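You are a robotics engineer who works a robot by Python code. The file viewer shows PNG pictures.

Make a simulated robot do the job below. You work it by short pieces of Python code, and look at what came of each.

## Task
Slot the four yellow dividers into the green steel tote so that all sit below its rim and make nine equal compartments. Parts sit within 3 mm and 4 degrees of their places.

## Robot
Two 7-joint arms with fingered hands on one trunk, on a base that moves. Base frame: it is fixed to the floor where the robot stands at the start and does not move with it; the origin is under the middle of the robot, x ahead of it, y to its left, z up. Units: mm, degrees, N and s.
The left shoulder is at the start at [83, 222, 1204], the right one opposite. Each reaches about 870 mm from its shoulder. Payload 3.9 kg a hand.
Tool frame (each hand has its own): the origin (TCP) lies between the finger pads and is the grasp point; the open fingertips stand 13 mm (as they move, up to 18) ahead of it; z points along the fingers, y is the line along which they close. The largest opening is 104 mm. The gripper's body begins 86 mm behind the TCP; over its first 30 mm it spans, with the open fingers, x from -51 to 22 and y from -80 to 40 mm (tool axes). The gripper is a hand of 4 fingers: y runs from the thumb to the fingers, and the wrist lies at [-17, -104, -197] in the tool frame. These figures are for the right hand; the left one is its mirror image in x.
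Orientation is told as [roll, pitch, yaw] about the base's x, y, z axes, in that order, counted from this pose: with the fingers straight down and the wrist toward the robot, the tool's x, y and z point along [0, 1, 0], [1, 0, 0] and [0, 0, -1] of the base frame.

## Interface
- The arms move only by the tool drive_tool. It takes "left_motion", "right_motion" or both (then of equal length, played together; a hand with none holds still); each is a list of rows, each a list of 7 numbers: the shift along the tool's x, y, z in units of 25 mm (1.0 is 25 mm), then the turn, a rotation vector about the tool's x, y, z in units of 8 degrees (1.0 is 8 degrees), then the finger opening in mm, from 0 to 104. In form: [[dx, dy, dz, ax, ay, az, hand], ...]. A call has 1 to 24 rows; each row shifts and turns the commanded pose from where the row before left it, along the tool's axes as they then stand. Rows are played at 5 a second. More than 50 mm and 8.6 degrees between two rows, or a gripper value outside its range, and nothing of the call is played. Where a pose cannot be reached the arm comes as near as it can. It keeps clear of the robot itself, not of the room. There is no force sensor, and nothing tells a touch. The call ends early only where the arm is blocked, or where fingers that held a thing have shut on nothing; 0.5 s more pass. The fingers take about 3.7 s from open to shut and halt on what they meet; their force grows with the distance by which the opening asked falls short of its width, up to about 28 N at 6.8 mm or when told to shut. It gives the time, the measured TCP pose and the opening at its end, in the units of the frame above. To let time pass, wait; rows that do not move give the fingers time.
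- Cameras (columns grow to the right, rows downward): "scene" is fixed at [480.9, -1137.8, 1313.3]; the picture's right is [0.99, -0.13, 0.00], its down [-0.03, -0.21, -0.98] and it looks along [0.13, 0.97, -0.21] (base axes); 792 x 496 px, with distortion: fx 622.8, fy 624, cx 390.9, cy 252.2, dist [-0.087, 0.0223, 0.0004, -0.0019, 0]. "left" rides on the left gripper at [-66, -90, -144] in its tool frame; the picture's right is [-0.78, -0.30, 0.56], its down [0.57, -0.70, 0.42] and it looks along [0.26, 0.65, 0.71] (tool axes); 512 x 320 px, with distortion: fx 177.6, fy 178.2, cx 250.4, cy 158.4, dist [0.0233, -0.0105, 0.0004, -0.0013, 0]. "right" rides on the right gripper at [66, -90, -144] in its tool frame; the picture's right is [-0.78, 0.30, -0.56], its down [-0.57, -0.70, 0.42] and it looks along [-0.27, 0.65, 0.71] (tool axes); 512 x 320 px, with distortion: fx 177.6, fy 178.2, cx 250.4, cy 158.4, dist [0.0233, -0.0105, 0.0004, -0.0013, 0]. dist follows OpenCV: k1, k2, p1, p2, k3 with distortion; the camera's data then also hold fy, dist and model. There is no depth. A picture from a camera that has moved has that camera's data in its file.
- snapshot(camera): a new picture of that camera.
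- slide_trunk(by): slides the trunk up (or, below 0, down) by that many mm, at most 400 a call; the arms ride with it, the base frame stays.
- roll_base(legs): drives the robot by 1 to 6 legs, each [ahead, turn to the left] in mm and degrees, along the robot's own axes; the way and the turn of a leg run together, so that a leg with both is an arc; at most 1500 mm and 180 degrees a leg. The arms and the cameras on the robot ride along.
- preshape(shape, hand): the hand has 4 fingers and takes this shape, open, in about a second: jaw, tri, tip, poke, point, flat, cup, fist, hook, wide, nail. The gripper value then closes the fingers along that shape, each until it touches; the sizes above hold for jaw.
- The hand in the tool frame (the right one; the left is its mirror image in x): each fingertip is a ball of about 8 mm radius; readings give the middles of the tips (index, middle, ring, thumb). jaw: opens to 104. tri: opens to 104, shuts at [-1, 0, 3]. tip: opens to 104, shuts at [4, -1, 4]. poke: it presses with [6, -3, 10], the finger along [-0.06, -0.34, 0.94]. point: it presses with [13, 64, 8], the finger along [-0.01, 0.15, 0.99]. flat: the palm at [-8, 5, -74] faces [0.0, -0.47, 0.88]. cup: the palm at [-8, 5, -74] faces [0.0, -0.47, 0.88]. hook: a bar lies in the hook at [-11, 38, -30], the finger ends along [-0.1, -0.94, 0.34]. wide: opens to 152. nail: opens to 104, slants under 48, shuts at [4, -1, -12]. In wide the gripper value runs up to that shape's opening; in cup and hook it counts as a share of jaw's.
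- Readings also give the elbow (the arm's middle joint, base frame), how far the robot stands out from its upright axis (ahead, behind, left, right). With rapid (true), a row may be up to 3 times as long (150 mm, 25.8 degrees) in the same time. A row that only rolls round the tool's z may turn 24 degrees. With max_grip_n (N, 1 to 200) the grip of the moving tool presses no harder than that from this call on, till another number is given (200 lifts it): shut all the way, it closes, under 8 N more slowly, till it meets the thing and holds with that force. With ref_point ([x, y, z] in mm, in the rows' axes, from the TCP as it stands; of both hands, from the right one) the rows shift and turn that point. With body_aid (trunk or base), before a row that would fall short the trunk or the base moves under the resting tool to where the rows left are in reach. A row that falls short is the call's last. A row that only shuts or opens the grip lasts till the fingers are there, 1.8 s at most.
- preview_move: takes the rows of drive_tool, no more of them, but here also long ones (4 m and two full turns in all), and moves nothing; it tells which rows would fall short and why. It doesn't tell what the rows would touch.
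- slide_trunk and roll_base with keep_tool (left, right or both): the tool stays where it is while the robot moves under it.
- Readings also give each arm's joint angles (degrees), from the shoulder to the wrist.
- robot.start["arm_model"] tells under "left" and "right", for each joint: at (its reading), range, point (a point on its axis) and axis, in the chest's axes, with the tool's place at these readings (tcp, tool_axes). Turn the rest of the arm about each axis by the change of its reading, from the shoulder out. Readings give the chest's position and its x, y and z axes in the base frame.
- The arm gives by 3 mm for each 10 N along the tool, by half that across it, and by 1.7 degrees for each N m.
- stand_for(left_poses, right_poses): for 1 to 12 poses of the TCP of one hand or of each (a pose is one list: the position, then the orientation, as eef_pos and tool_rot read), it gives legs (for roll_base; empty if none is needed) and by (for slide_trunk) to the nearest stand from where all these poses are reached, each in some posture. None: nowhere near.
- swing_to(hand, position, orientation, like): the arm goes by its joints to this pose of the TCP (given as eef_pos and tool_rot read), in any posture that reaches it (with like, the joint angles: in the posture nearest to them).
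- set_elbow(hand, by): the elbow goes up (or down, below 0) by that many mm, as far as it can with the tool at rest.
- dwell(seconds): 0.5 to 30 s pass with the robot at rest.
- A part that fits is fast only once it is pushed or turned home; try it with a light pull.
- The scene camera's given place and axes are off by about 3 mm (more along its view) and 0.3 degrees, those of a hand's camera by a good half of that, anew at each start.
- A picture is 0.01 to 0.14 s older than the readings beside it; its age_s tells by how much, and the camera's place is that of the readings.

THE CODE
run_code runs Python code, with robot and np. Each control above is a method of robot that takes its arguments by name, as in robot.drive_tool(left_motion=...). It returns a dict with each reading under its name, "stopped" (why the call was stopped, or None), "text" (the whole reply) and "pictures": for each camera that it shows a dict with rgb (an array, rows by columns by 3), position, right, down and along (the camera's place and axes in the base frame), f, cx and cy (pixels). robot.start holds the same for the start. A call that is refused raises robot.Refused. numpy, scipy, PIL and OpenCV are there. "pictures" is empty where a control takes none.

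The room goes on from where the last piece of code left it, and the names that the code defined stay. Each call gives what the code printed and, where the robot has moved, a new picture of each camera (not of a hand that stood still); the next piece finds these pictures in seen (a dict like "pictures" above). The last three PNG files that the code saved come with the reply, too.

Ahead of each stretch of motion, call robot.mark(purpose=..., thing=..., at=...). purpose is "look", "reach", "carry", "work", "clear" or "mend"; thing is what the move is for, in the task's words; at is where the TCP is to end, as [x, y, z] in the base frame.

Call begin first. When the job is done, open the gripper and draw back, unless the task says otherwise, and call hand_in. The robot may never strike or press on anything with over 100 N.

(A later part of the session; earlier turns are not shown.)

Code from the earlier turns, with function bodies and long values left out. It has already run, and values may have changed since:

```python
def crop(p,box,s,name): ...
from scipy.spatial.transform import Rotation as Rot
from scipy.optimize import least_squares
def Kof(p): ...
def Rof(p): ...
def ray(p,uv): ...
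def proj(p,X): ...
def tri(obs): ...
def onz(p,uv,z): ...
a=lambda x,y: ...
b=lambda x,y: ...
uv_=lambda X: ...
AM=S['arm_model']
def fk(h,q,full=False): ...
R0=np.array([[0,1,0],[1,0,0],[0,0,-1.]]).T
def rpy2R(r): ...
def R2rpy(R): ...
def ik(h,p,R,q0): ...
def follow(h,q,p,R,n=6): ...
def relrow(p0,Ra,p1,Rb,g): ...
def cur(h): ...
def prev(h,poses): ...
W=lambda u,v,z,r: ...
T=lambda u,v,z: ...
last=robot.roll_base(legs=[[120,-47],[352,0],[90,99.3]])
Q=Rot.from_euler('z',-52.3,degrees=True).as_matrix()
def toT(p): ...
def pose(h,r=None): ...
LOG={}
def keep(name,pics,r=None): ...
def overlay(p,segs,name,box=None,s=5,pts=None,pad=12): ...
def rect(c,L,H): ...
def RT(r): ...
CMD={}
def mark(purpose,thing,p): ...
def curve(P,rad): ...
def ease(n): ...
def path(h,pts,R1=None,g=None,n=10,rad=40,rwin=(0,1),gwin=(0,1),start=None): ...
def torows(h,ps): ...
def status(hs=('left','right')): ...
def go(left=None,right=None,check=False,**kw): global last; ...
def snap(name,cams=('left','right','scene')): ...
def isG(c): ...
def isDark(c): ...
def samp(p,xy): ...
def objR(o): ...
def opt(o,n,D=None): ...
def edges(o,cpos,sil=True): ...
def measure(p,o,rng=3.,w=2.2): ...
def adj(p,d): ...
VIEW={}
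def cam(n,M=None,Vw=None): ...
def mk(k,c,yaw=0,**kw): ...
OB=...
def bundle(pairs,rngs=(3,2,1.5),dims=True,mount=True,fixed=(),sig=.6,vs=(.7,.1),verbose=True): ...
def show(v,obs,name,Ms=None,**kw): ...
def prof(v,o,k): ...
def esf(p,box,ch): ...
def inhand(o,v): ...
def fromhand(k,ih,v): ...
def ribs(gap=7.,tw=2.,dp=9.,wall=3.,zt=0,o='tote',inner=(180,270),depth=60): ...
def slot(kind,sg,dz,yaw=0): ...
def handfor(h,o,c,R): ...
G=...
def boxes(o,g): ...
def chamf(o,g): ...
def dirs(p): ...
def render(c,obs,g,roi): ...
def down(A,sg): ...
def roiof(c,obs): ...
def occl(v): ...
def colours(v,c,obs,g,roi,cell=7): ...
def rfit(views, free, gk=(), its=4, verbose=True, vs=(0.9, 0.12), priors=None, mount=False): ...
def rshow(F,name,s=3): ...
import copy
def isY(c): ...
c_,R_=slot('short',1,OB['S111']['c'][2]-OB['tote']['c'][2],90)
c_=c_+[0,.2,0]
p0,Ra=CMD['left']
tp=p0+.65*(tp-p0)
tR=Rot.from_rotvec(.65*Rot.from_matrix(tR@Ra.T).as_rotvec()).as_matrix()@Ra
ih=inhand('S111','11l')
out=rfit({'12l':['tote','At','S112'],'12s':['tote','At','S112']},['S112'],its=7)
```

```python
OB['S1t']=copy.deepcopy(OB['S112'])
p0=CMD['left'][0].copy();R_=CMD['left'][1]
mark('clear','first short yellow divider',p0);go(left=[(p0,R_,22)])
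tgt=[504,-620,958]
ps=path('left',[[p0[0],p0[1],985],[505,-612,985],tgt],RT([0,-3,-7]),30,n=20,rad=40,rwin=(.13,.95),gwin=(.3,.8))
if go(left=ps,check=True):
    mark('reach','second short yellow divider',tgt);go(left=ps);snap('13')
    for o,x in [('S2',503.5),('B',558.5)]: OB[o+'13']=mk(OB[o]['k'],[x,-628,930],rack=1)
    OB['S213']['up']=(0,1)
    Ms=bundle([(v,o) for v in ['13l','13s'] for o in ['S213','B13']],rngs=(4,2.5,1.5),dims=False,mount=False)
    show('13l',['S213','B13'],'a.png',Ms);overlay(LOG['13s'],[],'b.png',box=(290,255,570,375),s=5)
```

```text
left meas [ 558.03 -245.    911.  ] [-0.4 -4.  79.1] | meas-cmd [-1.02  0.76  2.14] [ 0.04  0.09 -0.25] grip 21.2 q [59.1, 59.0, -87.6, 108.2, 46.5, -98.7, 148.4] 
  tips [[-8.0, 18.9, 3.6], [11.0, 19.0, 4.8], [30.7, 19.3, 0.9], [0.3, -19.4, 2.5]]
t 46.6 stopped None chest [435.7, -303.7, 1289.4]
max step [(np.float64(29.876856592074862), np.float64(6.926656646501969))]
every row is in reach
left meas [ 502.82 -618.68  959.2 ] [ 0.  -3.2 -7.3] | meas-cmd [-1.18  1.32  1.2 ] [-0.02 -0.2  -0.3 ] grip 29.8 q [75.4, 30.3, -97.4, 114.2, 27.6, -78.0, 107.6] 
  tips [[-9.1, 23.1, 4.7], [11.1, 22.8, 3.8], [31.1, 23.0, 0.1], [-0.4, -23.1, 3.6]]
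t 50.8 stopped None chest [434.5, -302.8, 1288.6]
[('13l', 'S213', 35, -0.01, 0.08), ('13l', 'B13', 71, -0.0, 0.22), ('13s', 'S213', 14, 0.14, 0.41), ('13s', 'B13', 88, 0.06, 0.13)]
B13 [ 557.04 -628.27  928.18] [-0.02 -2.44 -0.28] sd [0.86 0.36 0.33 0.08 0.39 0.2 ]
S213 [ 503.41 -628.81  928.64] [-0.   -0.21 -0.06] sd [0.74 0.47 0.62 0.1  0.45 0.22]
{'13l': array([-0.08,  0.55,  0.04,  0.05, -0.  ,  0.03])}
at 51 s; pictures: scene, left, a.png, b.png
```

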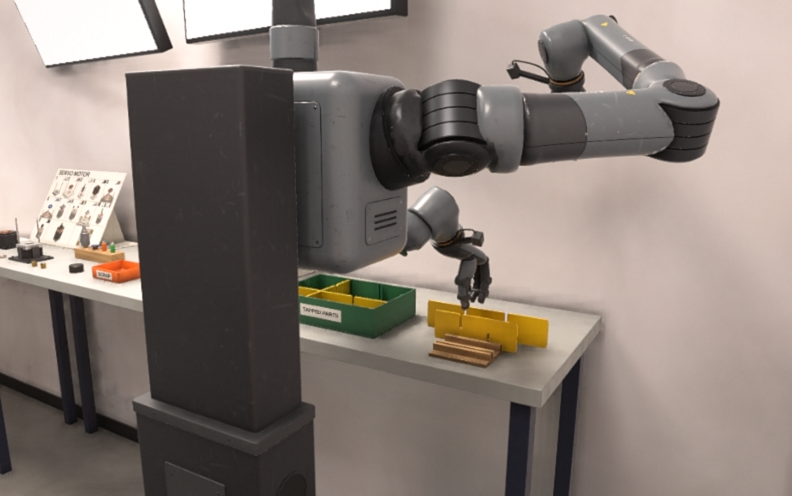

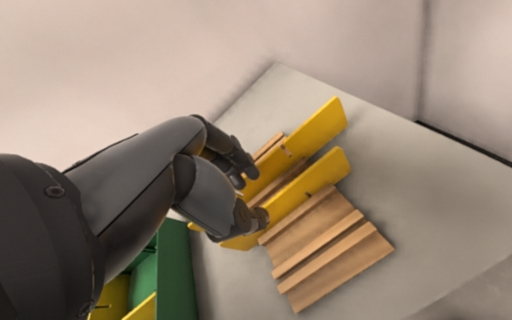

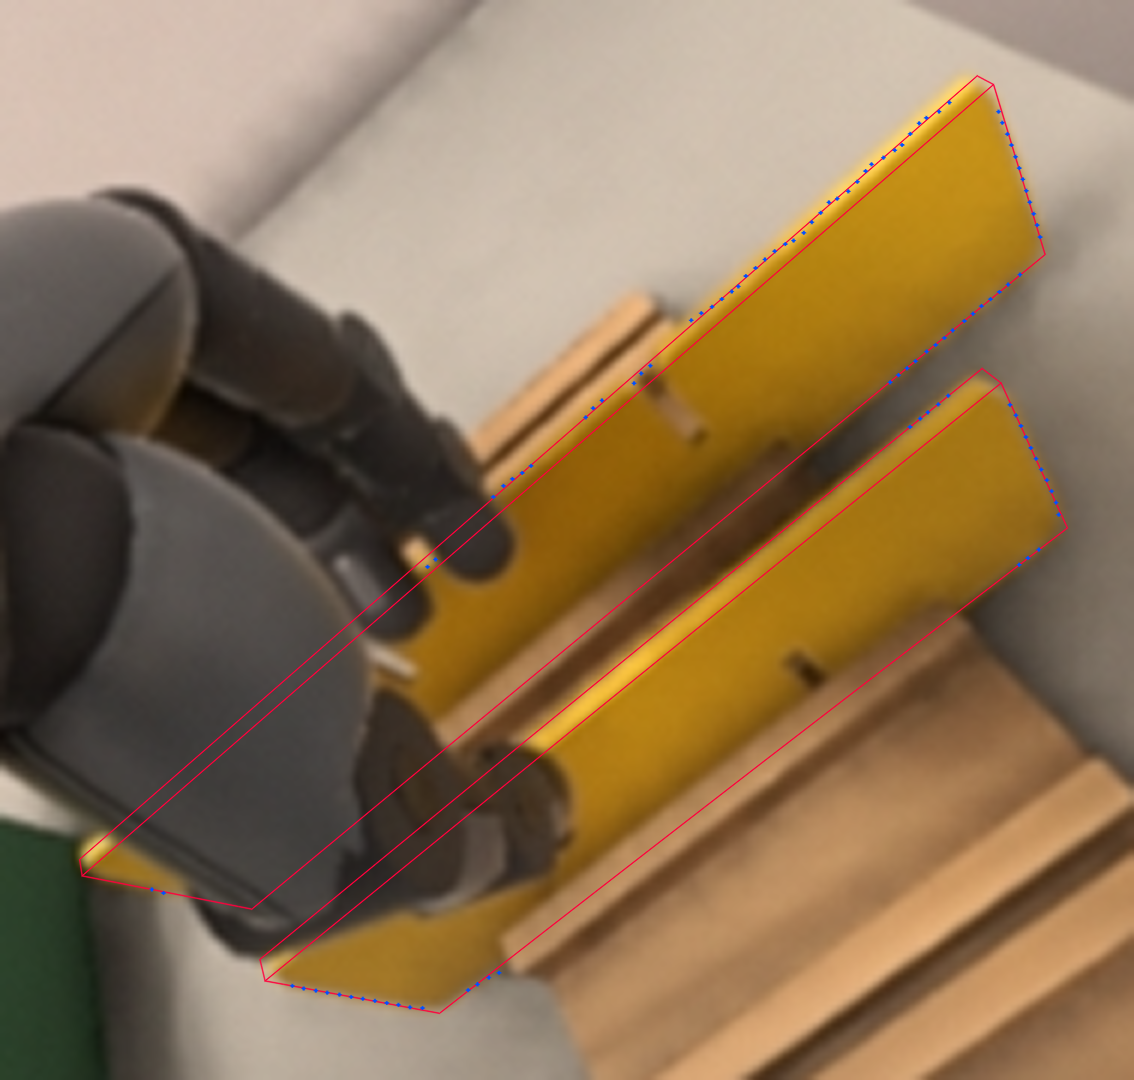

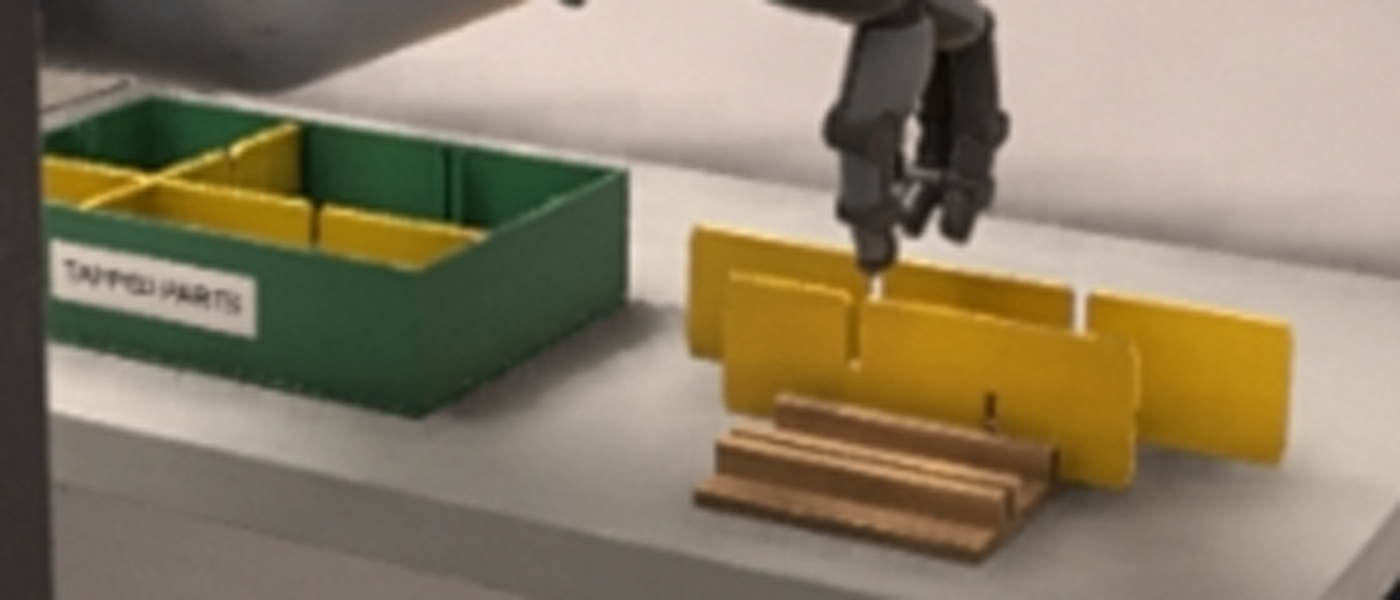

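```python
tgt=[504.8,-620.8,912.5]
mark('reach','second short yellow divider',tgt)
ps=path('left',[tgt],None,24,n=5);ps.append((ps[-1][0],ps[-1][1],0))
go(left=ps)
tgt=[547,-334.5,982]
ps=path('left',[[504.8,-620.8,1010],[546,-341,1010],tgt],RT([-1.5,-3,-97.5]),0,n=22,rad=45,rwin=(.22,.92))
fin=ps[1::2]+[(np.array([547,-334.5,908]),ps[-1][1],0)]
if go(left=ps,check=True) and go(left=fin,check=True):
    mark('carry','second short yellow divider',tgt);go(left=ps);snap('14')
    OB['S214']=mk('short',[539.2,-333.8,999],-90,up=(0,1))
    Ms=bundle([('14l','S214'),('14s','S214')],rngs=(6,4,2),dims=False,mount=False,vs=(.01,.001))
    show('14l',['S214','tote','At','S1t'],'a.png',box=(100,50,480,320),s=4);show('14s',['S214','tote','At'],'b.png')
```

```text
left meas [ 504.84 -620.15  915.  ] [ 0.  -3.1 -7.3] | meas-cmd [0.04 0.65 2.5 ] [-0.01 -0.1  -0.3 ] grip 0.3 q [72.2, 27.3, -101.3, 108.6, 22.9, -74.6, 109.7] 
  tips [[-7.1, 5.9, 4.2], [11.1, 4.5, 3.8], [29.9, 2.4, 1.4], [0.1, -9.2, 1.6]]
t 54.0 stopped None chest [434.6, -302.7, 1289.1]
max step [(np.float64(23.05196926706228), np.float64(7.7365698833599446))]
every row is in reach
max step [(np.float64(73.99999999999999), np.float64(15.473139766719857))]
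every row is in reach
left meas [ 547.33 -333.53  983.9 ] [ -1.6  -2.9 -97.4] | meas-cmd [0.33 0.97 1.9 ] [0.11 0.09 0.09] grip 0.2 q [77.2, 71.6, -89.5, 97.1, 137.0, -55.5, -78.0] 
  tips [[-7.1, 5.9, 4.2], [10.7, 3.9, 2.2], [30.6, 2.2, -0.3], [0.1, -9.2, 1.6]]
t 58.9 stopped None chest [436.1, -301.5, 1290.2]
[('14l', 'S214', 143, -0.0, 0.12), ('14s', 'S214', 27, -0.04, 0.45)]
S214 [ 538.83 -335.63  998.01] [ -1.04   3.06 -89.27] sd [0.35 0.25 0.26 0.18 0.29 0.21]
{'14l': array([-0.,  0., -0.,  0.,  0., -0.])}
at 59 s; pictures: scene, left, a.png, b.png
```

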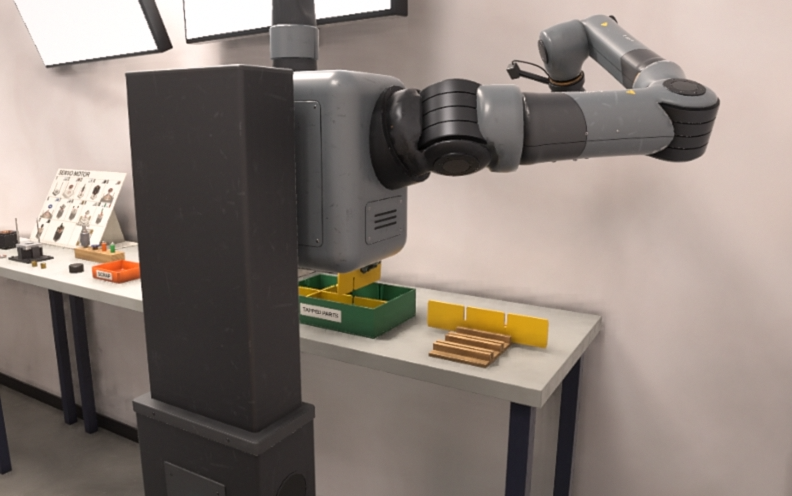

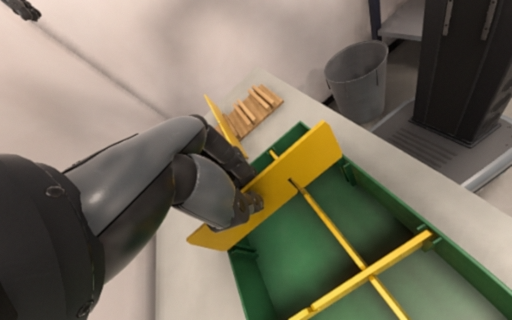

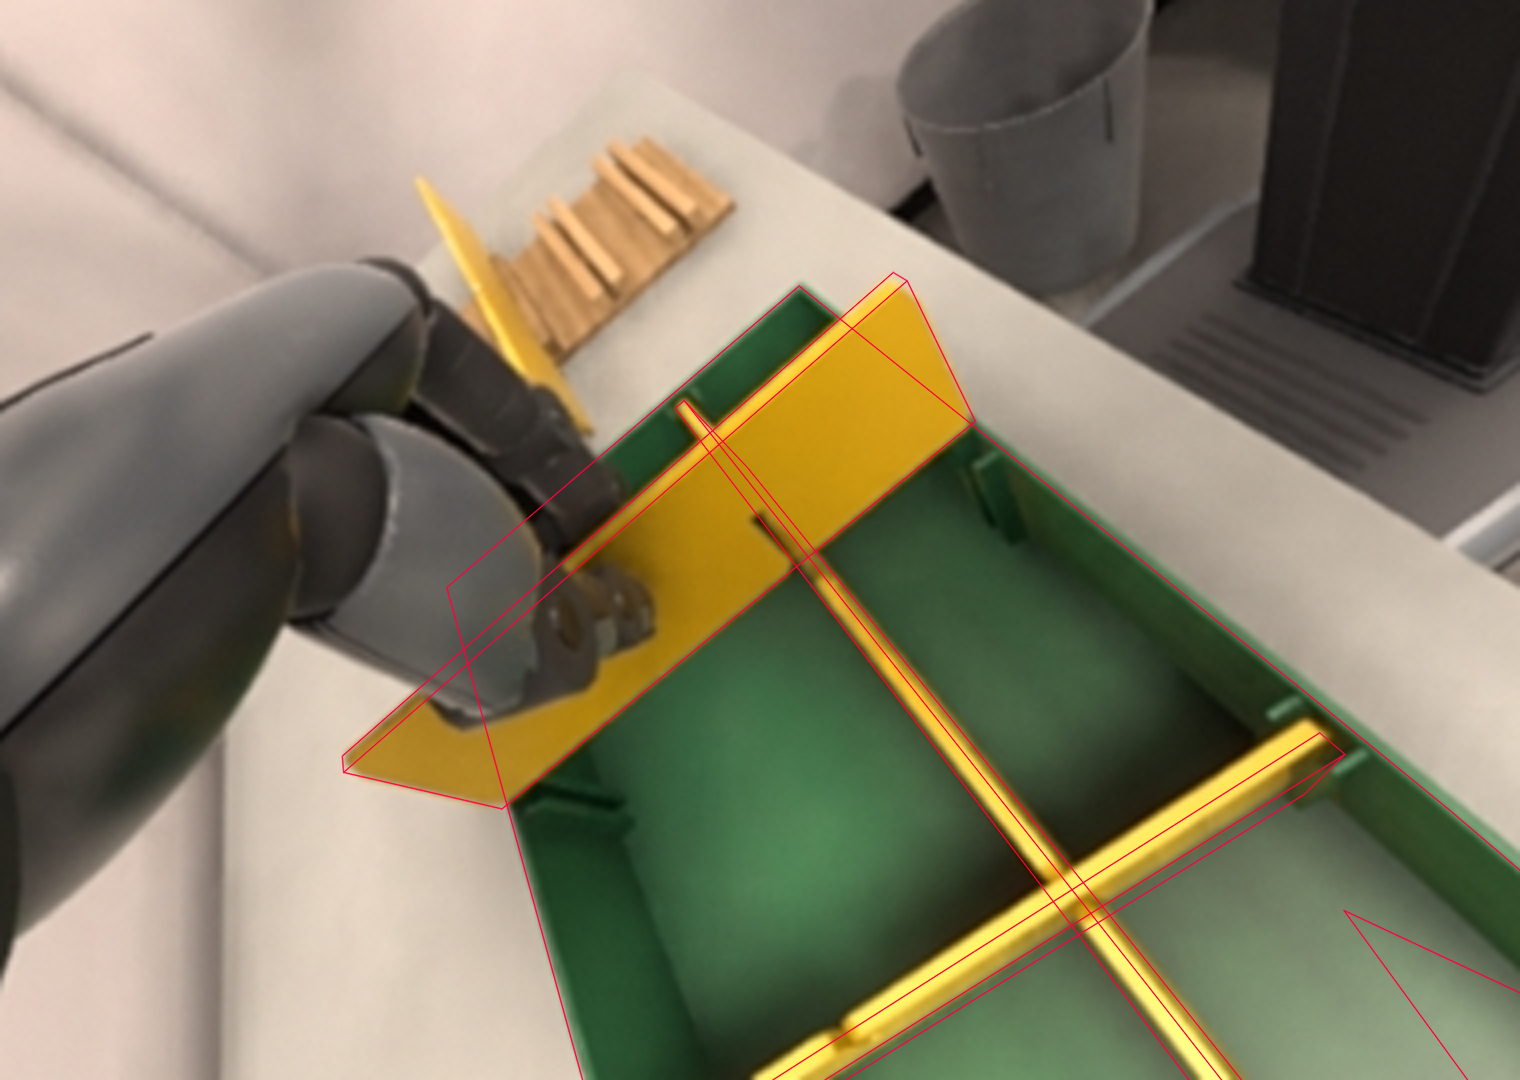

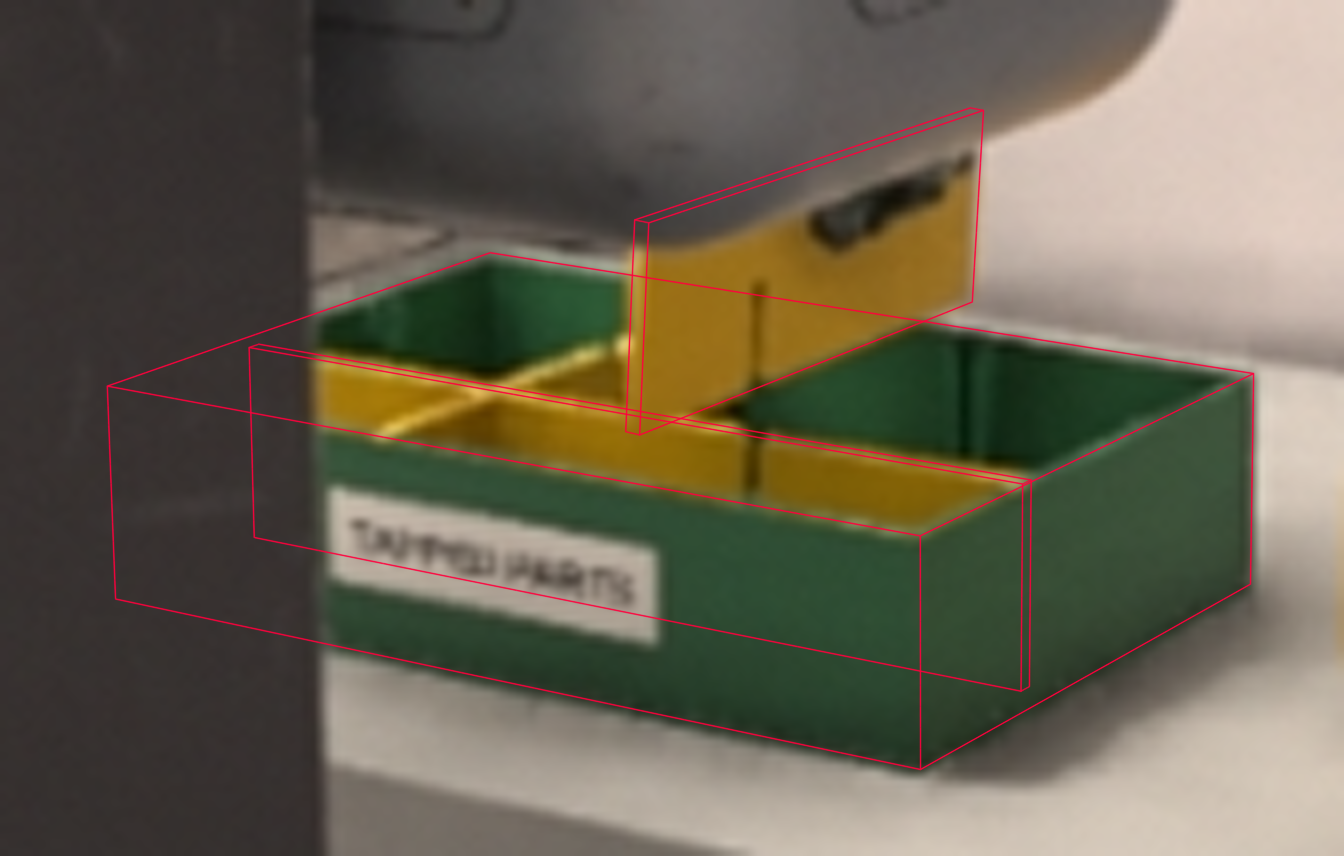

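```python
OB['S1t']['c']=np.array([539.4,-243.7,926]);VIEW['14l']=np.array([0,.7,-.5,0,0,0.])
on=['tote','At','S1t','S214']
out=rfit({'14l':on,'14s':on},['At','S1t','S214'],its=8)
rshow(out['14l'],'a.png',2);rshow(out['14s'],'b.png',4)
print('bucket foot',onz(cam('14l'),(368,122),0),onz(cam('14l'),(383,112),0),onz(cam('14l'),(345,117),0))
```

```text
0 step 1.03 {'14l': 16.76, '14s': 6.15}
1 step 0.36 {'14l': 11.22, '14s': 6.09}
2 step 0.55 {'14l': 6.74, '14s': 6.09}
3 step 0.44 {'14l': 5.88, '14s': 6.01}
4 step 0.22 {'14l': 5.72, '14s': 6.0}
5 step 0.23 {'14l': 5.62, '14s': 5.96}
6 step 0.26 {'14l': 5.62, '14s': 5.9}
7 step 0.33 {'14l': 5.52, '14s': 5.82}
At [ 508.97 -287.37  925.9 ] [-0.02 -0.01  0.03] sd [0.06 0.7  0.12 0.09 0.11 0.05]
S1t [ 540.03 -243.81  925.92] [-0.17  0.41 89.8 ] sd [0.29 0.1  0.18 0.08 0.22 0.04]
S214 [ 539.68 -334.41  998.23] [ -1.09   2.64 -89.45] sd [0.17 0.17 0.14 0.1  0.12 0.08]
{'14l': array([ 1.06,  1.79,  0.23, -0.11,  0.02, -0.15])} 
bucket foot [ -59.22 -924.55    0.  ] [-161.46 -913.37    0.  ] [  -12.74 -1074.88     0.  ]
at 59 s; pictures: a.png, b.png
```

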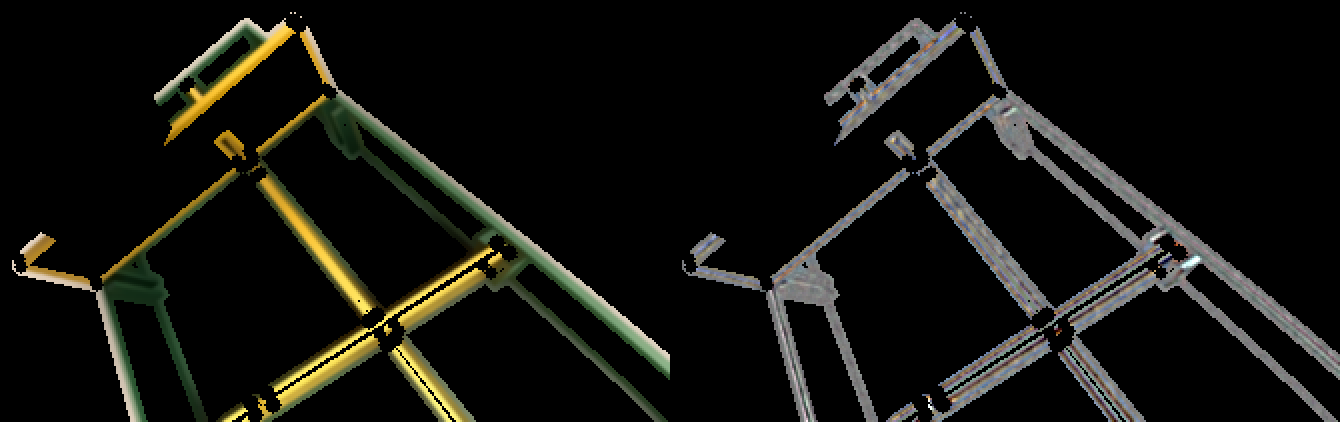

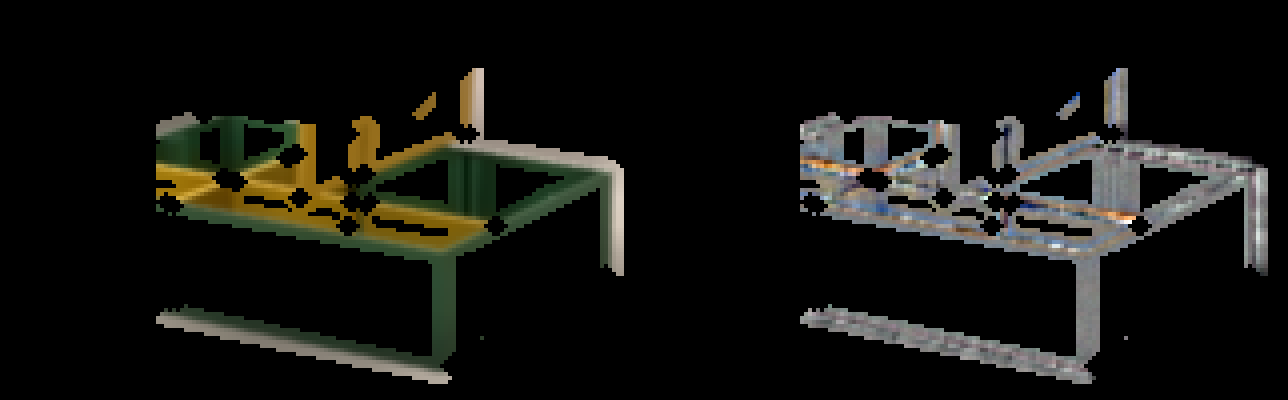

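```python
OB['At']['c'][1]=-288.3
c_,R_=slot('short',-1,G['h']+3,-90);c_=c_+[0,.2,0];print(c_)
tp,tR=handfor('left','S214',c_,R_);print(tp,R2rpy(tR))
mark('carry','second short yellow divider',tp);go(left=path('left',[tp],tR,n=4));ih=inhand('S214','14l');snap('15')
OB['S215']=fromhand('short',ih,'15l');OB['S215']['up']=(0,1)
on=['tote','At','S1t','S215']
out=rfit({'15l':on,'15s':on},['S215'],its=9,verbose=False);print(ih[0],inhand('S215','15l')[0])
rshow(out['15l'],'a.png',2);overlay(LOG['15l'],[],'c.png',box=(170,110,380,285),s=6)
```

```text
[ 539.07 -333.56  990.27]
[ 546.7  -334.49  974.2 ] [ -0.05  -5.46 -98.32]
left meas [ 545.62 -334.59  974.8 ] [ -0.4  -5.4 -98.3] | meas-cmd [-1.07 -0.1   0.6 ] [ 0.11  0.34 -0.02] grip 0.1 q [74.5, 71.7, -87.9, 96.2, 139.0, -55.1, -82.4] 
  tips [[-7.1, 5.9, 4.2], [10.7, 3.9, 2.2], [30.6, 2.2, -0.3], [0.1, -9.2, 1.6]]
t 60.3 stopped None chest [436.1, -301.5, 1290.2]
S215 [ 538.06 -334.16  990.37] [  0.22  -0.05 -90.05] sd [0.16 0.12 0.14 0.09 0.12 0.09]
{'15l': array([-0.2 , -0.31,  0.48, -0.03, -0.1 , -0.08])} 
[ -1.04  24.32 167.09] [ -0.96  24.44 167.2 ]
at 60 s; pictures: scene, left, a.png, c.png
```

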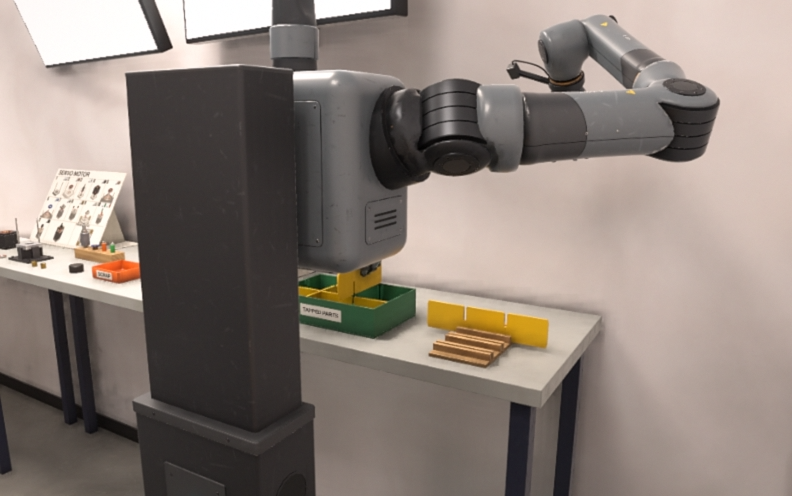

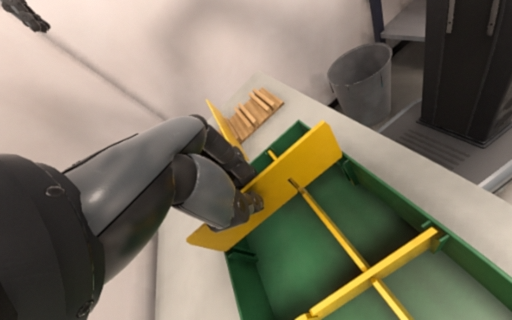

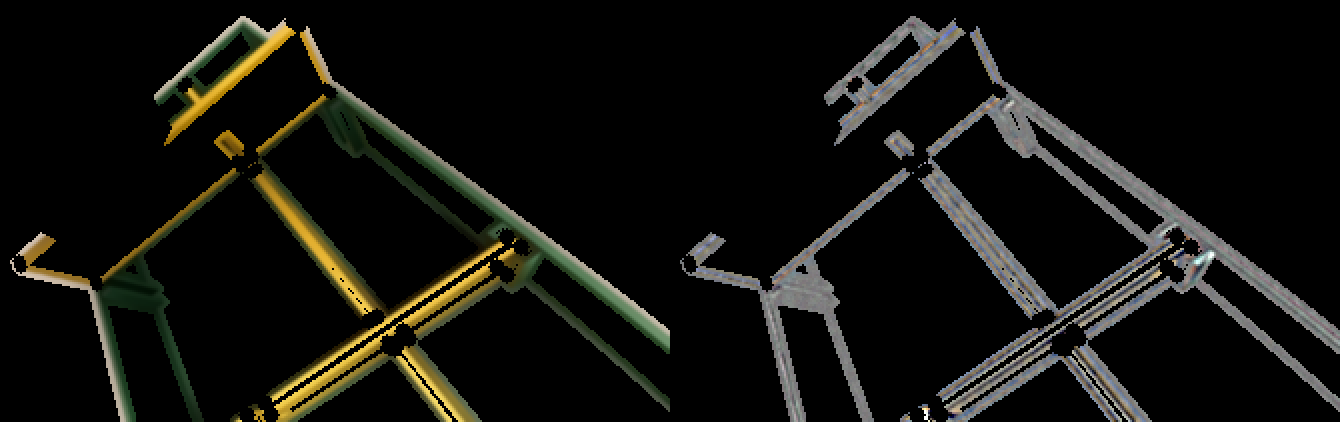

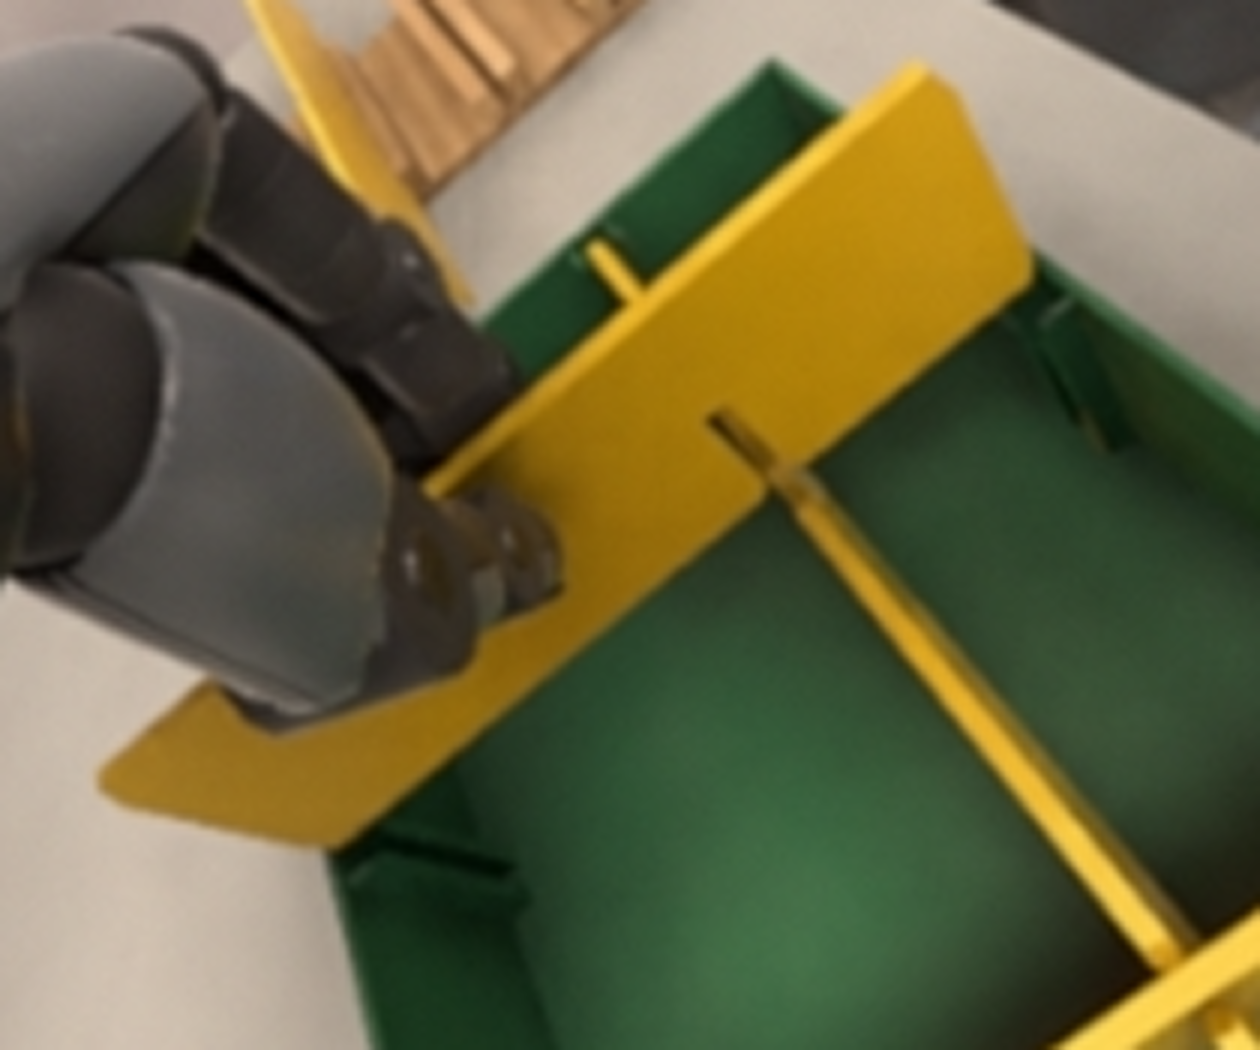

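```python
tp=CMD['left'][0]+[.7,.4,-2];tR=CMD['left'][1]
mark('carry','second short yellow divider',tp+[0,0,-63]);go(left=[(tp+[0,0,-d],tR,0) for d in [0,3,8,13,16]]);ih=inhand('S215','15l');snap('16')
OB['S216']=fromhand('short',ih,'16l');OB['S216']['up']=(0,1)
on=['tote','At','S1t','S216']
out=rfit({'16l':on,'16s':on},['S216'],its=9,verbose=False);print(ih[0],inhand('S216','16l')[0])
overlay(LOG['16l'],[],'c.png',box=(170,100,380,285),s=5)
```

```text
left meas [ 546.7  -334.01  957.3 ] [ -0.4  -5.4 -98.3] | meas-cmd [-0.7   0.08  1.1 ] [ 0.11  0.34 -0.02] grip 0.1 q [72.5, 70.0, -87.7, 94.5, 138.4, -54.4, -83.7] 
  tips [[-7.1, 5.9, 4.2], [10.7, 3.9, 2.2], [30.6, 2.2, -0.3], [0.1, -9.2, 1.6]]
t 61.6 stopped None chest [436.2, -301.5, 1290.2]
S216 [ 538.93 -333.73  972.39] [  0.21  -0.07 -89.99] sd [0.15 0.09 0.11 0.09 0.1  0.08]
{'16l': array([ 0.24, -0.25,  1.03,  0.04, -0.17, -0.11])} 
[ -0.96  24.44 167.2 ] [ -0.86  24.36 167.18]
at 62 s; pictures: scene, left, c.png
```

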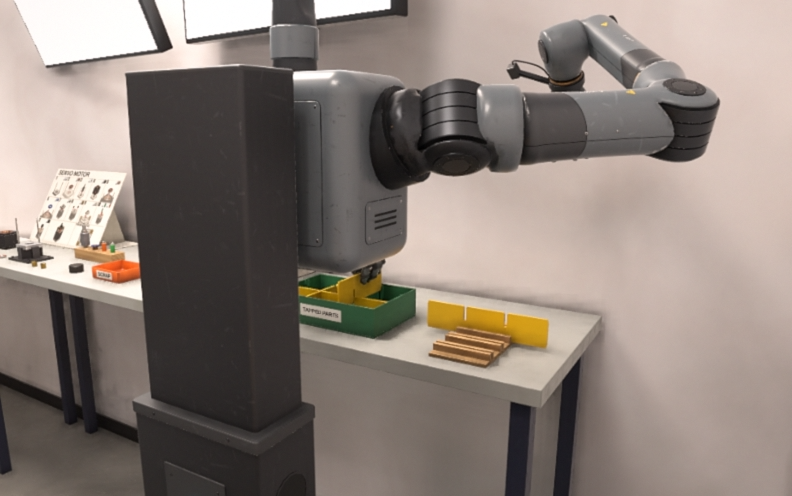

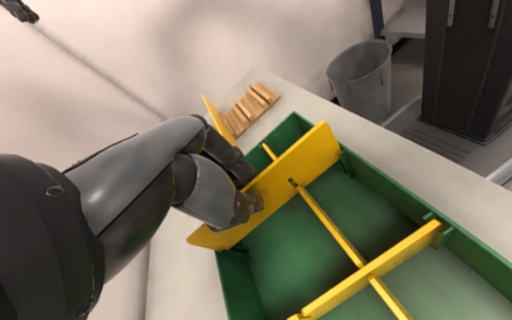

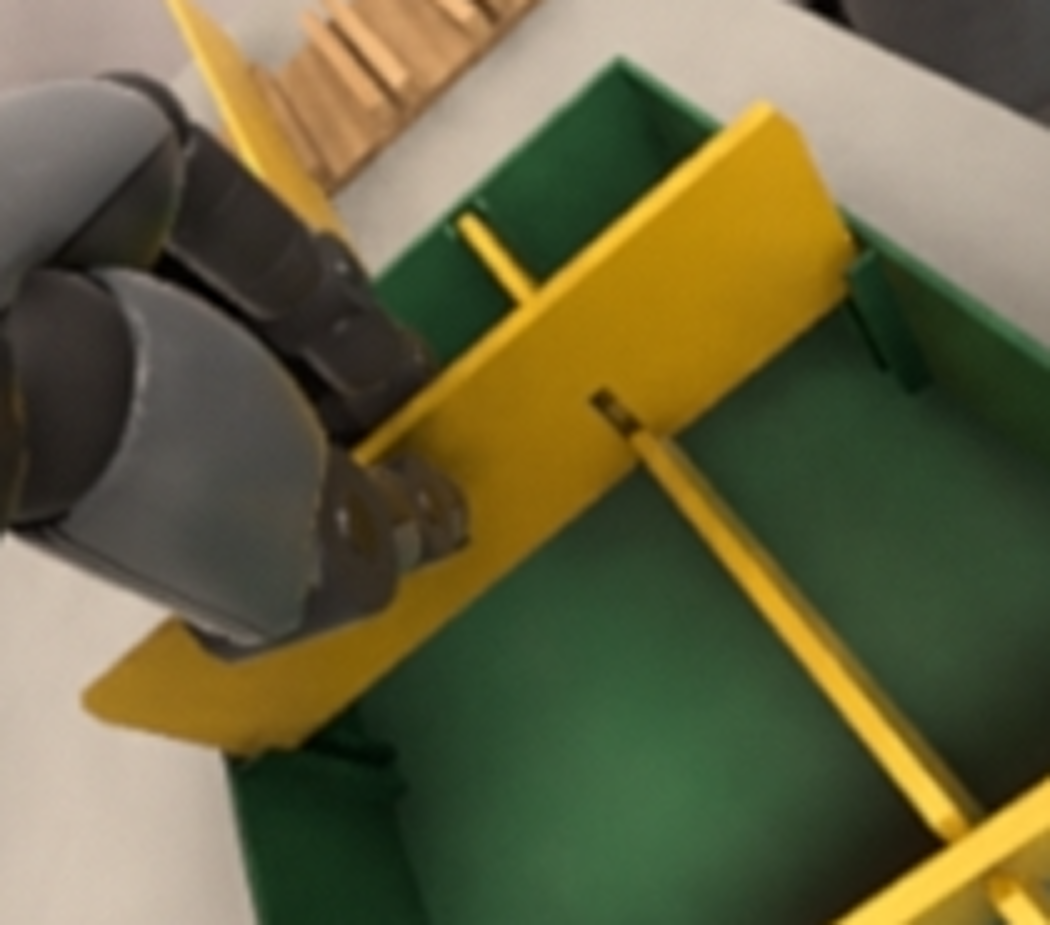

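```python
go(left=path('left',[CMD['left'][0]+[0,0,-47.7]],n=8));ih=inhand('S216','16l');snap('17')
OB['S217']=fromhand('short',ih,'17l');OB['S217']['up']=(0,1)
on=['tote','At','S1t','S217']
out=rfit({'17l':on,'17s':on},['S217'],its=7,verbose=False);print(ih[0],inhand('S217','17l')[0])
overlay(LOG['17l'],[],'c.png',box=(160,60,420,285),s=4)
def pv(h,seq):
    rows=torows(h,[(np.array(p,float),R,30) for p,R in seq])
    try: return robot.preview_move(**{h+'_motion':rows})['text'].split('\n')[0]
    except Exception as e: return str(e)
for x,y,z,a in [(540,-520,1130,90),(540,-520,1200,90),(540,-480,1130,110),(540,-480,1180,120),(540,-560,1130,105),(600,-520,1130,90),(480,-520,1130,90)]:
    RL=RT([a-180,0,0]);RR=RT([a,0,0]);c=np.array([x,y,z])
    print(x,y,z,a)
    print('  L',pv('left',[([547,-334,990],CMD['left'][1]),(c-90*RL[:,2],RL),(c-15*RL[:,2],RL),([569,-298,1000],RT([-1,-4,-8])),([569,-298,908],RT([-1,-4,-8]))]))
    print('  R',pv('right',[([559,-620,960],RT([0,-3,7])),([559,-620,914],RT([0,-3,7])),([559,-620,1020],RT([0,-3,7])),(c-15*RR[:,2],RR),(c-120*RR[:,2],RR)]))
```

```text
left meas [ 546.69 -333.51  910.8 ] [ -0.4  -5.5 -98.3] | meas-cmd [-0.71  0.58  2.3 ] [ 0.01  0.35 -0.02] grip 0.1 q [68.8, 65.5, -88.8, 89.4, 138.3, -52.2, -87.9] 
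  tips [[-7.1, 5.9, 4.2], [10.7, 3.9, 2.2], [30.6, 2.2, -0.3], [0.1, -9.2, 1.6]]
t 63.5 stopped None chest [435.5, -302.4, 1289.3]
S217 [ 539.5  -333.55  926.3 ] [  0.28   0.12 -90.19] sd [0.5  0.22 0.24 0.18 0.21 0.19]
{'17l': array([-1.14, -1.34,  0.69,  0.37, -0.22, -0.09])} 
[ -0.86  24.36 167.18] [ -1.5   24.55 166.37]
540 -520 1130 90
  L every row is in reach
  R every row is in reach
540 -520 1200 90
  L every row is in reach
  R every row is in reach
540 -480 1130 110
  L every row is in reach
  R every row is in reach
540 -480 1180 120
  L every row is in reach
  R every row is in reach
540 -560 1130 105
  L every row is in reach
  R every row is in reach
600 -520 1130 90
  L every row is in reach
  R every row is in reach
480 -520 1130 90
  L every row is in reach
  R every row is in reach
at 63 s; pictures: scene, left, c.png
```

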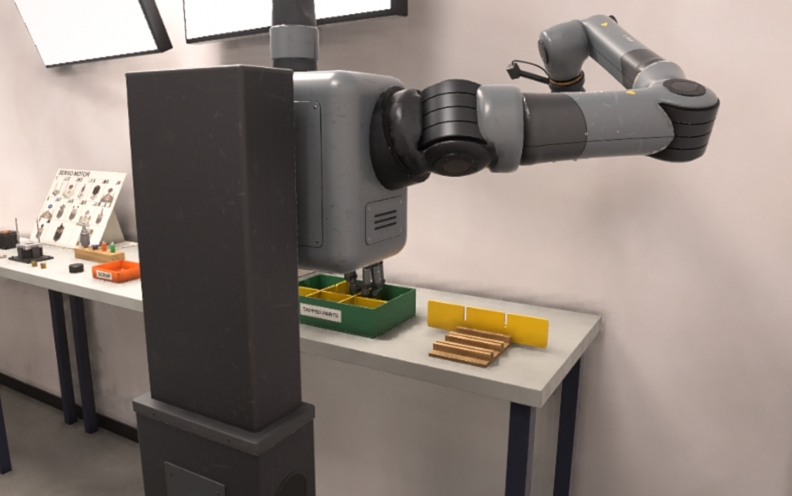

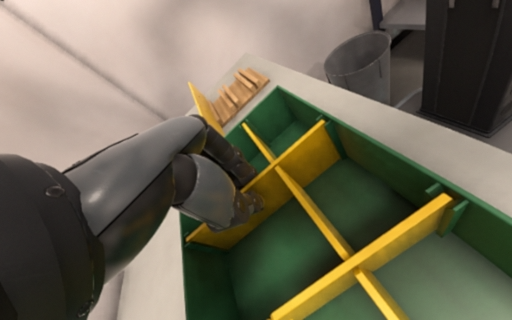

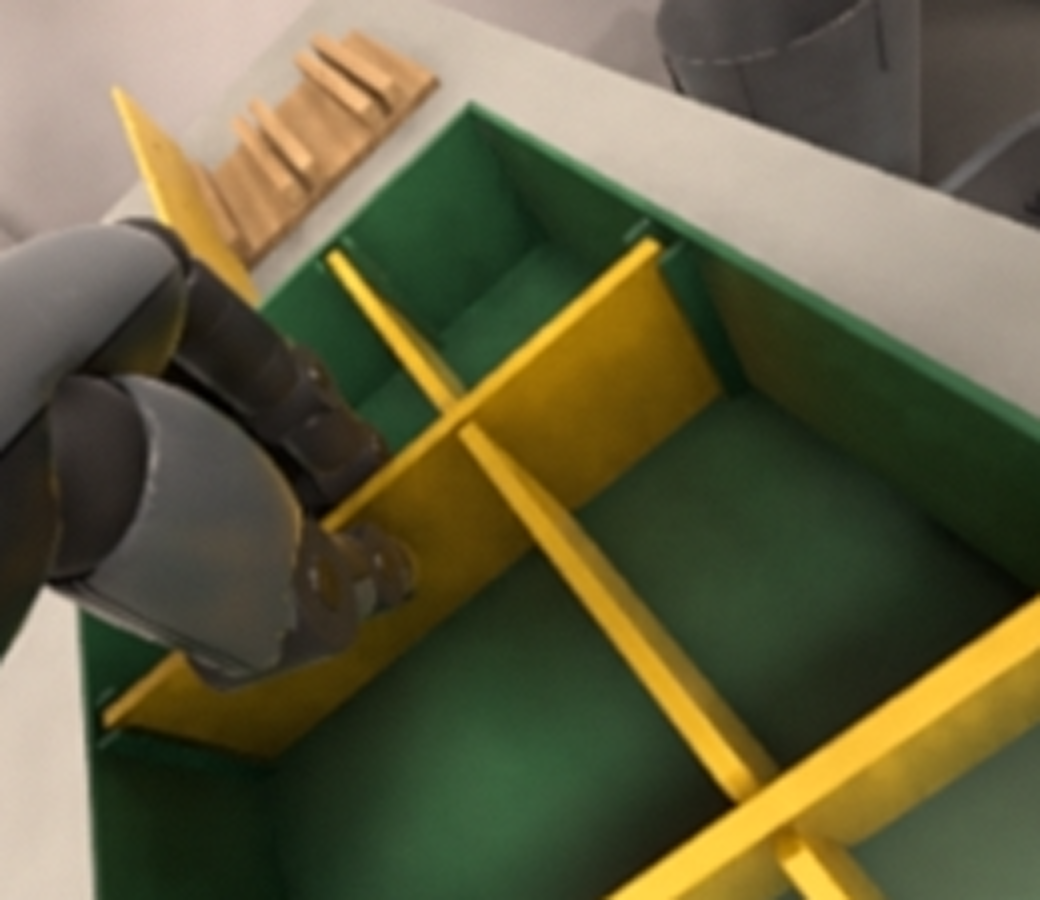

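```python
OB['S2t']=copy.deepcopy(OB['S217'])
CH=Q@np.array(last['chest position']);RC=Q@np.array(last['chest axes']).T
def sim(h,seq,q=None):
    q=np.array(last[h+'_joint angles'],float) if q is None else q;rg=np.array(AM[h]['range']);tot=0;mx=0;qs=[];mq6=999;emax=0
    for p,R in seq:
        p=RC.T@(np.array(p,float)-CH);R=RC.T@R;p0,Ra=fk(h,q);rv=Rot.from_matrix(R@Ra.T).as_rotvec();n=int(max(np.linalg.norm(p-p0)/12,np.degrees(np.linalg.norm(rv))/3,1))
        for s in np.linspace(0,1,n+1)[1:]:
            pt=p0+(p-p0)*s;Rt=Rot.from_rotvec(rv*s).as_matrix()@Ra;q0=q.copy()
            for it in range(4):
                pp,RR,pts,axs=fk(h,q,1);e=np.r_[pt-pp,300*Rot.from_matrix(Rt@RR.T).as_rotvec()];J=np.vstack([np.cross(axs,pp-pts).T,300*axs.T])
                q=np.clip(q+np.degrees(J.T@np.linalg.solve(J@J.T+25*np.eye(6),e)),rg[:,0],rg[:,1])
            emax=max(emax,np.linalg.norm(e));tot+=np.abs(q-q0).sum();mx=max(mx,np.abs(q-q0).max());mq6=min(mq6,abs(q[5]))
        qs.append(q.round(0).astype(int).tolist())
    return round(tot),round(mx,1),round(mq6),round(emax,1),qs
for x,y,z,a in [(540,-520,1100,90),(540,-520,1200,90),(540,-480,1100,110),(540,-450,1130,125),(540,-450,1200,125),(600,-520,1100,90),(480,-520,1100,90),(540,-580,1100,100),(540,-520,1100,70)]:
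    RL=RT([a-180,0,0]);RR=RT([a,0,0]);c=np.array([x,y,z]);print(x,y,z,a)
    r=sim('left',[([547,-334,990],CMD['left'][1]),(c-90*RL[:,2],RL),(c-15*RL[:,2],RL),([569,-298,1000],RT([-1,-4,-8]))]);print('  L',r[:4],r[4][2:])
    r=sim('right',[([559,-620,914],RT([0,-3,7])),([559,-620,1020],RT([0,-3,7])),(c-15*RR[:,2],RR),(c-120*RR[:,2],RR)]);print('  R',r[:4],r[4][2:])
```

```text
540 -520 1100 90
  L (750, np.float64(8.3), 0, np.float64(239.9)) [[21, 63, -38, 119, 162, -5, -11], [140, 37, -147, 128, 164, 28, -7]]
  R (590, np.float64(4.8), 18, np.float64(14.7)) [[1, 30, -23, 105, -68, 25, -172], [-6, 26, -4, 102, -69, 45, -172]]
540 -520 1200 90
  L (776, np.float64(8.8), 0, np.float64(239.7)) [[37, 77, -42, 129, 163, 4, 7], [140, 37, -147, 129, 164, 28, -7]]
  R (533, np.float64(3.1), 19, np.float64(0.0)) [[11, 45, -23, 114, -79, 19, -143], [0, 44, -6, 112, -63, 34, -159]]
540 -480 1100 110
  L (665, np.float64(7.9), 1, np.float64(239.8)) [[60, 85, -74, 128, 160, 5, 3], [140, 37, -147, 129, 164, 28, -6]]
  R (708, np.float64(6.1), 17, np.float64(76.5)) [[-7, -16, -4, 91, -82, 53, -172], [-4, -16, 14, 87, -83, 69, -172]]
540 -450 1130 125
  L (909, np.float64(29.4), 2, np.float64(0.4)) [[53, 93, -74, 134, 25, -9, 125], [72, 88, -101, 127, 26, -38, 84]]
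  R (733, np.float64(6.1), 17, np.float64(102.8)) [[-9, -23, -5, 86, -76, 55, -172], [-3, -23, 13, 79, -76, 70, -172]]
540 -450 1200 125
  L (693, np.float64(13.7), 9, np.float64(0.0)) [[89, 99, -98, 139, 51, -9, 112], [81, 87, -112, 127, 24, -36, 89]]
  R (687, np.float64(5.7), 18, np.float64(51.0)) [[-8, -23, -11, 96, -79, 46, -172], [-7, -23, 5, 92, -78, 63, -172]]
600 -520 1100 90
  L (731, np.float64(7.2), 0, np.float64(239.8)) [[31, 58, -43, 107, 162, -9, -9], [140, 37, -147, 129, 164, 28, -7]]
  R (576, np.float64(4.3), 24, np.float64(17.0)) [[10, 25, -21, 93, -67, 29, -172], [5, 24, -4, 90, -69, 47, -172]]
480 -520 1100 90
  L (804, np.float64(10.5), 0, np.float64(239.9)) [[10, 65, -32, 130, 161, -2, -14], [140, 37, -147, 128, 164, 28, -7]]
  R (638, np.float64(8.2), 11, np.float64(17.2)) [[-10, 32, -23, 115, -70, 23, -172], [-17, 23, -2, 112, -71, 47, -172]]
540 -580 1100 100
  L (626, np.float64(6.2), 1, np.float64(239.7)) [[51, 66, -65, 123, 164, 14, -6], [140, 36, -147, 129, 164, 28, -6]]
  R (674, np.float64(5.0), 22, np.float64(32.1)) [[-6, 8, -3, 99, -73, 49, -172], [-4, 6, 15, 91, -75, 68, -172]]
540 -520 1100 70
  L (906, np.float64(10.1), 0, np.float64(240.0)) [[6, 40, -25, 108, 162, -22, -18], [140, 37, -147, 128, 164, 28, -7]]
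  R (496, np.float64(4.9), 19, np.float64(0.0)) [[18, 57, -33, 113, -97, 19, -129], [4, 62, -15, 113, -70, 28, -155]]
at 63 s; pictures: none, as the robot has not moved
```

```python
def elbow(h,q,dz):
    q=np.array(q,float);p,R,pts,_=fk(h,q,1);z=pts[3][2]
    for s in np.linspace(0,1,6)[1:]:
        def f(x):
            pp,RR,P,_=fk(h,x,1);return np.r_[pp-p,300*Rot.from_matrix(RR@R.T).as_rotvec(),P[3][2]-z-dz*s]
        q=least_squares(f,q).x
    return q
q1=sim('left',[([547,-334,990],CMD['left'][1])])[4][0];print(q1,fk('left',q1,1)[2][3],last['left_elbow'])
for x,y,z,a in [(540,-520,1130,90),(540,-520,1200,90),(540,-520,1200,100),(540,-520,1260,100),(540,-540,1200,105)]:
    RL=RT([a-180,0,0]);RR=RT([a,0,0]);c=np.array([x,y,z]);print(x,y,z,a)
    for dz in [-120,-180]:
        r=sim('left',[(c-90*RL[:,2],RL),(c-15*RL[:,2],RL),([569,-298,1000],RT([-1,-4,-8]))],elbow('left',q1,dz));print('  L',dz,r[:4],r[4][1:])
    r=sim('left',[([545,-380,1060],RT([-25,0,-10])),(c-90*RL[:,2],RL),(c-15*RL[:,2],RL),([569,-298,1000],RT([-1,-4,-8]))],np.array(q1,float));print('  L via',r[:4],r[4][2:])
    r=sim('right',[([559,-620,914],RT([0,-3,7])),([559,-620,1020],RT([0,-3,7])),(c-15*RR[:,2],RR@R0.T@RT([0,-3,7])),(c-100*RR[:,2],RR)]);print('  R',r[:4],r[4][2:])
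```

```text
[76, 73, -88, 97, 139, -56, -81] [271.53 444.08  38.42] [267.3, 184.8, 1283.0]
540 -520 1130 90
  L -120 (656, np.float64(8.5), 0, np.float64(239.8)) [[25, 67, -39, 123, 162, -2, -6], [140, 37, -147, 128, 164, 28, -7]]
  L -180 (821, np.float64(7.5), 0, np.float64(239.8)) [[29, 70, -49, 129, 120, 8, 36], [140, 37, -147, 128, 164, 28, -7]]
  L via (1248, np.float64(12.5), 0, np.float64(239.8)) [[25, 67, -39, 124, 155, -1, 1], [140, 37, -147, 128, 164, 28, -7]]
  R (614, np.float64(7.2), 12, np.float64(26.7)) [[-1, 23, -19, 107, -74, 26, -172], [-4, 32, -9, 107, -67, 37, -170]]
540 -520 1200 90
  L -120 (686, np.float64(8.8), 0, np.float64(239.7)) [[37, 77, -42, 129, 163, 4, 7], [140, 37, -147, 129, 164, 28, -7]]
  L -180 (862, np.float64(9.6), 1, np.float64(239.7)) [[47, 81, -57, 134, 134, 13, 37], [140, 37, -147, 129, 164, 28, -7]]
  L via (1211, np.float64(10.8), 0, np.float64(239.7)) [[37, 77, -42, 129, 163, 4, 7], [140, 37, -147, 129, 164, 28, -7]]
  R (546, np.float64(3.7), 14, np.float64(0.0)) [[9, 41, -23, 115, -75, 15, -157], [1, 46, -11, 114, -62, 29, -159]]
540 -520 1200 100
  L -120 (695, np.float64(8.2), 1, np.float64(239.6)) [[70, 86, -73, 133, 161, 10, 16], [140, 36, -147, 129, 164, 28, -6]]
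  L -180 (645, np.float64(13.4), 14, np.float64(0.0)) [[15, 54, -26, 135, 50, -26, 92], [25, 77, -46, 127, 33, -53, 60]]
  L via (1116, np.float64(11.6), 0, np.float64(239.6)) [[68, 86, -70, 132, 164, 9, 13], [140, 37, -147, 129, 164, 28, -6]]
  R (595, np.float64(4.5), 15, np.float64(8.1)) [[2, 24, -20, 112, -67, 21, -172], [-2, 32, -10, 110, -58, 33, -169]]
540 -520 1260 100
  L -120 (771, np.float64(16.7), 2, np.float64(239.5)) [[99, 90, -94, 136, 158, 10, 31], [140, 36, -147, 129, 164, 28, -6]]
  L -180 (691, np.float64(12.7), 14, np.float64(0.0)) [[23, 61, -25, 137, 51, -27, 104], [29, 79, -51, 127, 33, -51, 63]]
  L via (1102, np.float64(14.1), 0, np.float64(239.5)) [[96, 90, -90, 135, 162, 9, 26], [140, 36, -147, 129, 164, 28, -6]]
  R (549, np.float64(3.4), 14, np.float64(0.0)) [[10, 36, -20, 116, -75, 14, -152], [2, 38, -8, 115, -62, 30, -155]]
540 -540 1200 105
  L -120 (734, np.float64(16.7), 1, np.float64(239.6)) [[101, 82, -103, 134, 157, 17, 26], [140, 36, -147, 129, 164, 28, -6]]
  L -180 (581, np.float64(8.4), 28, np.float64(0.0)) [[18, 48, -28, 135, 45, -36, 93], [23, 75, -43, 127, 33, -55, 58]]
  L via (934, np.float64(10.7), 0, np.float64(239.6)) [[95, 83, -95, 133, 164, 14, 17], [140, 36, -147, 129, 164, 28, -6]]
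  R (630, np.float64(5.0), 17, np.float64(17.7)) [[-3, 13, -13, 110, -70, 31, -172], [-4, 21, -4, 106, -62, 43, -170]]
at 63 s; pictures: none, as the robot has not moved
```

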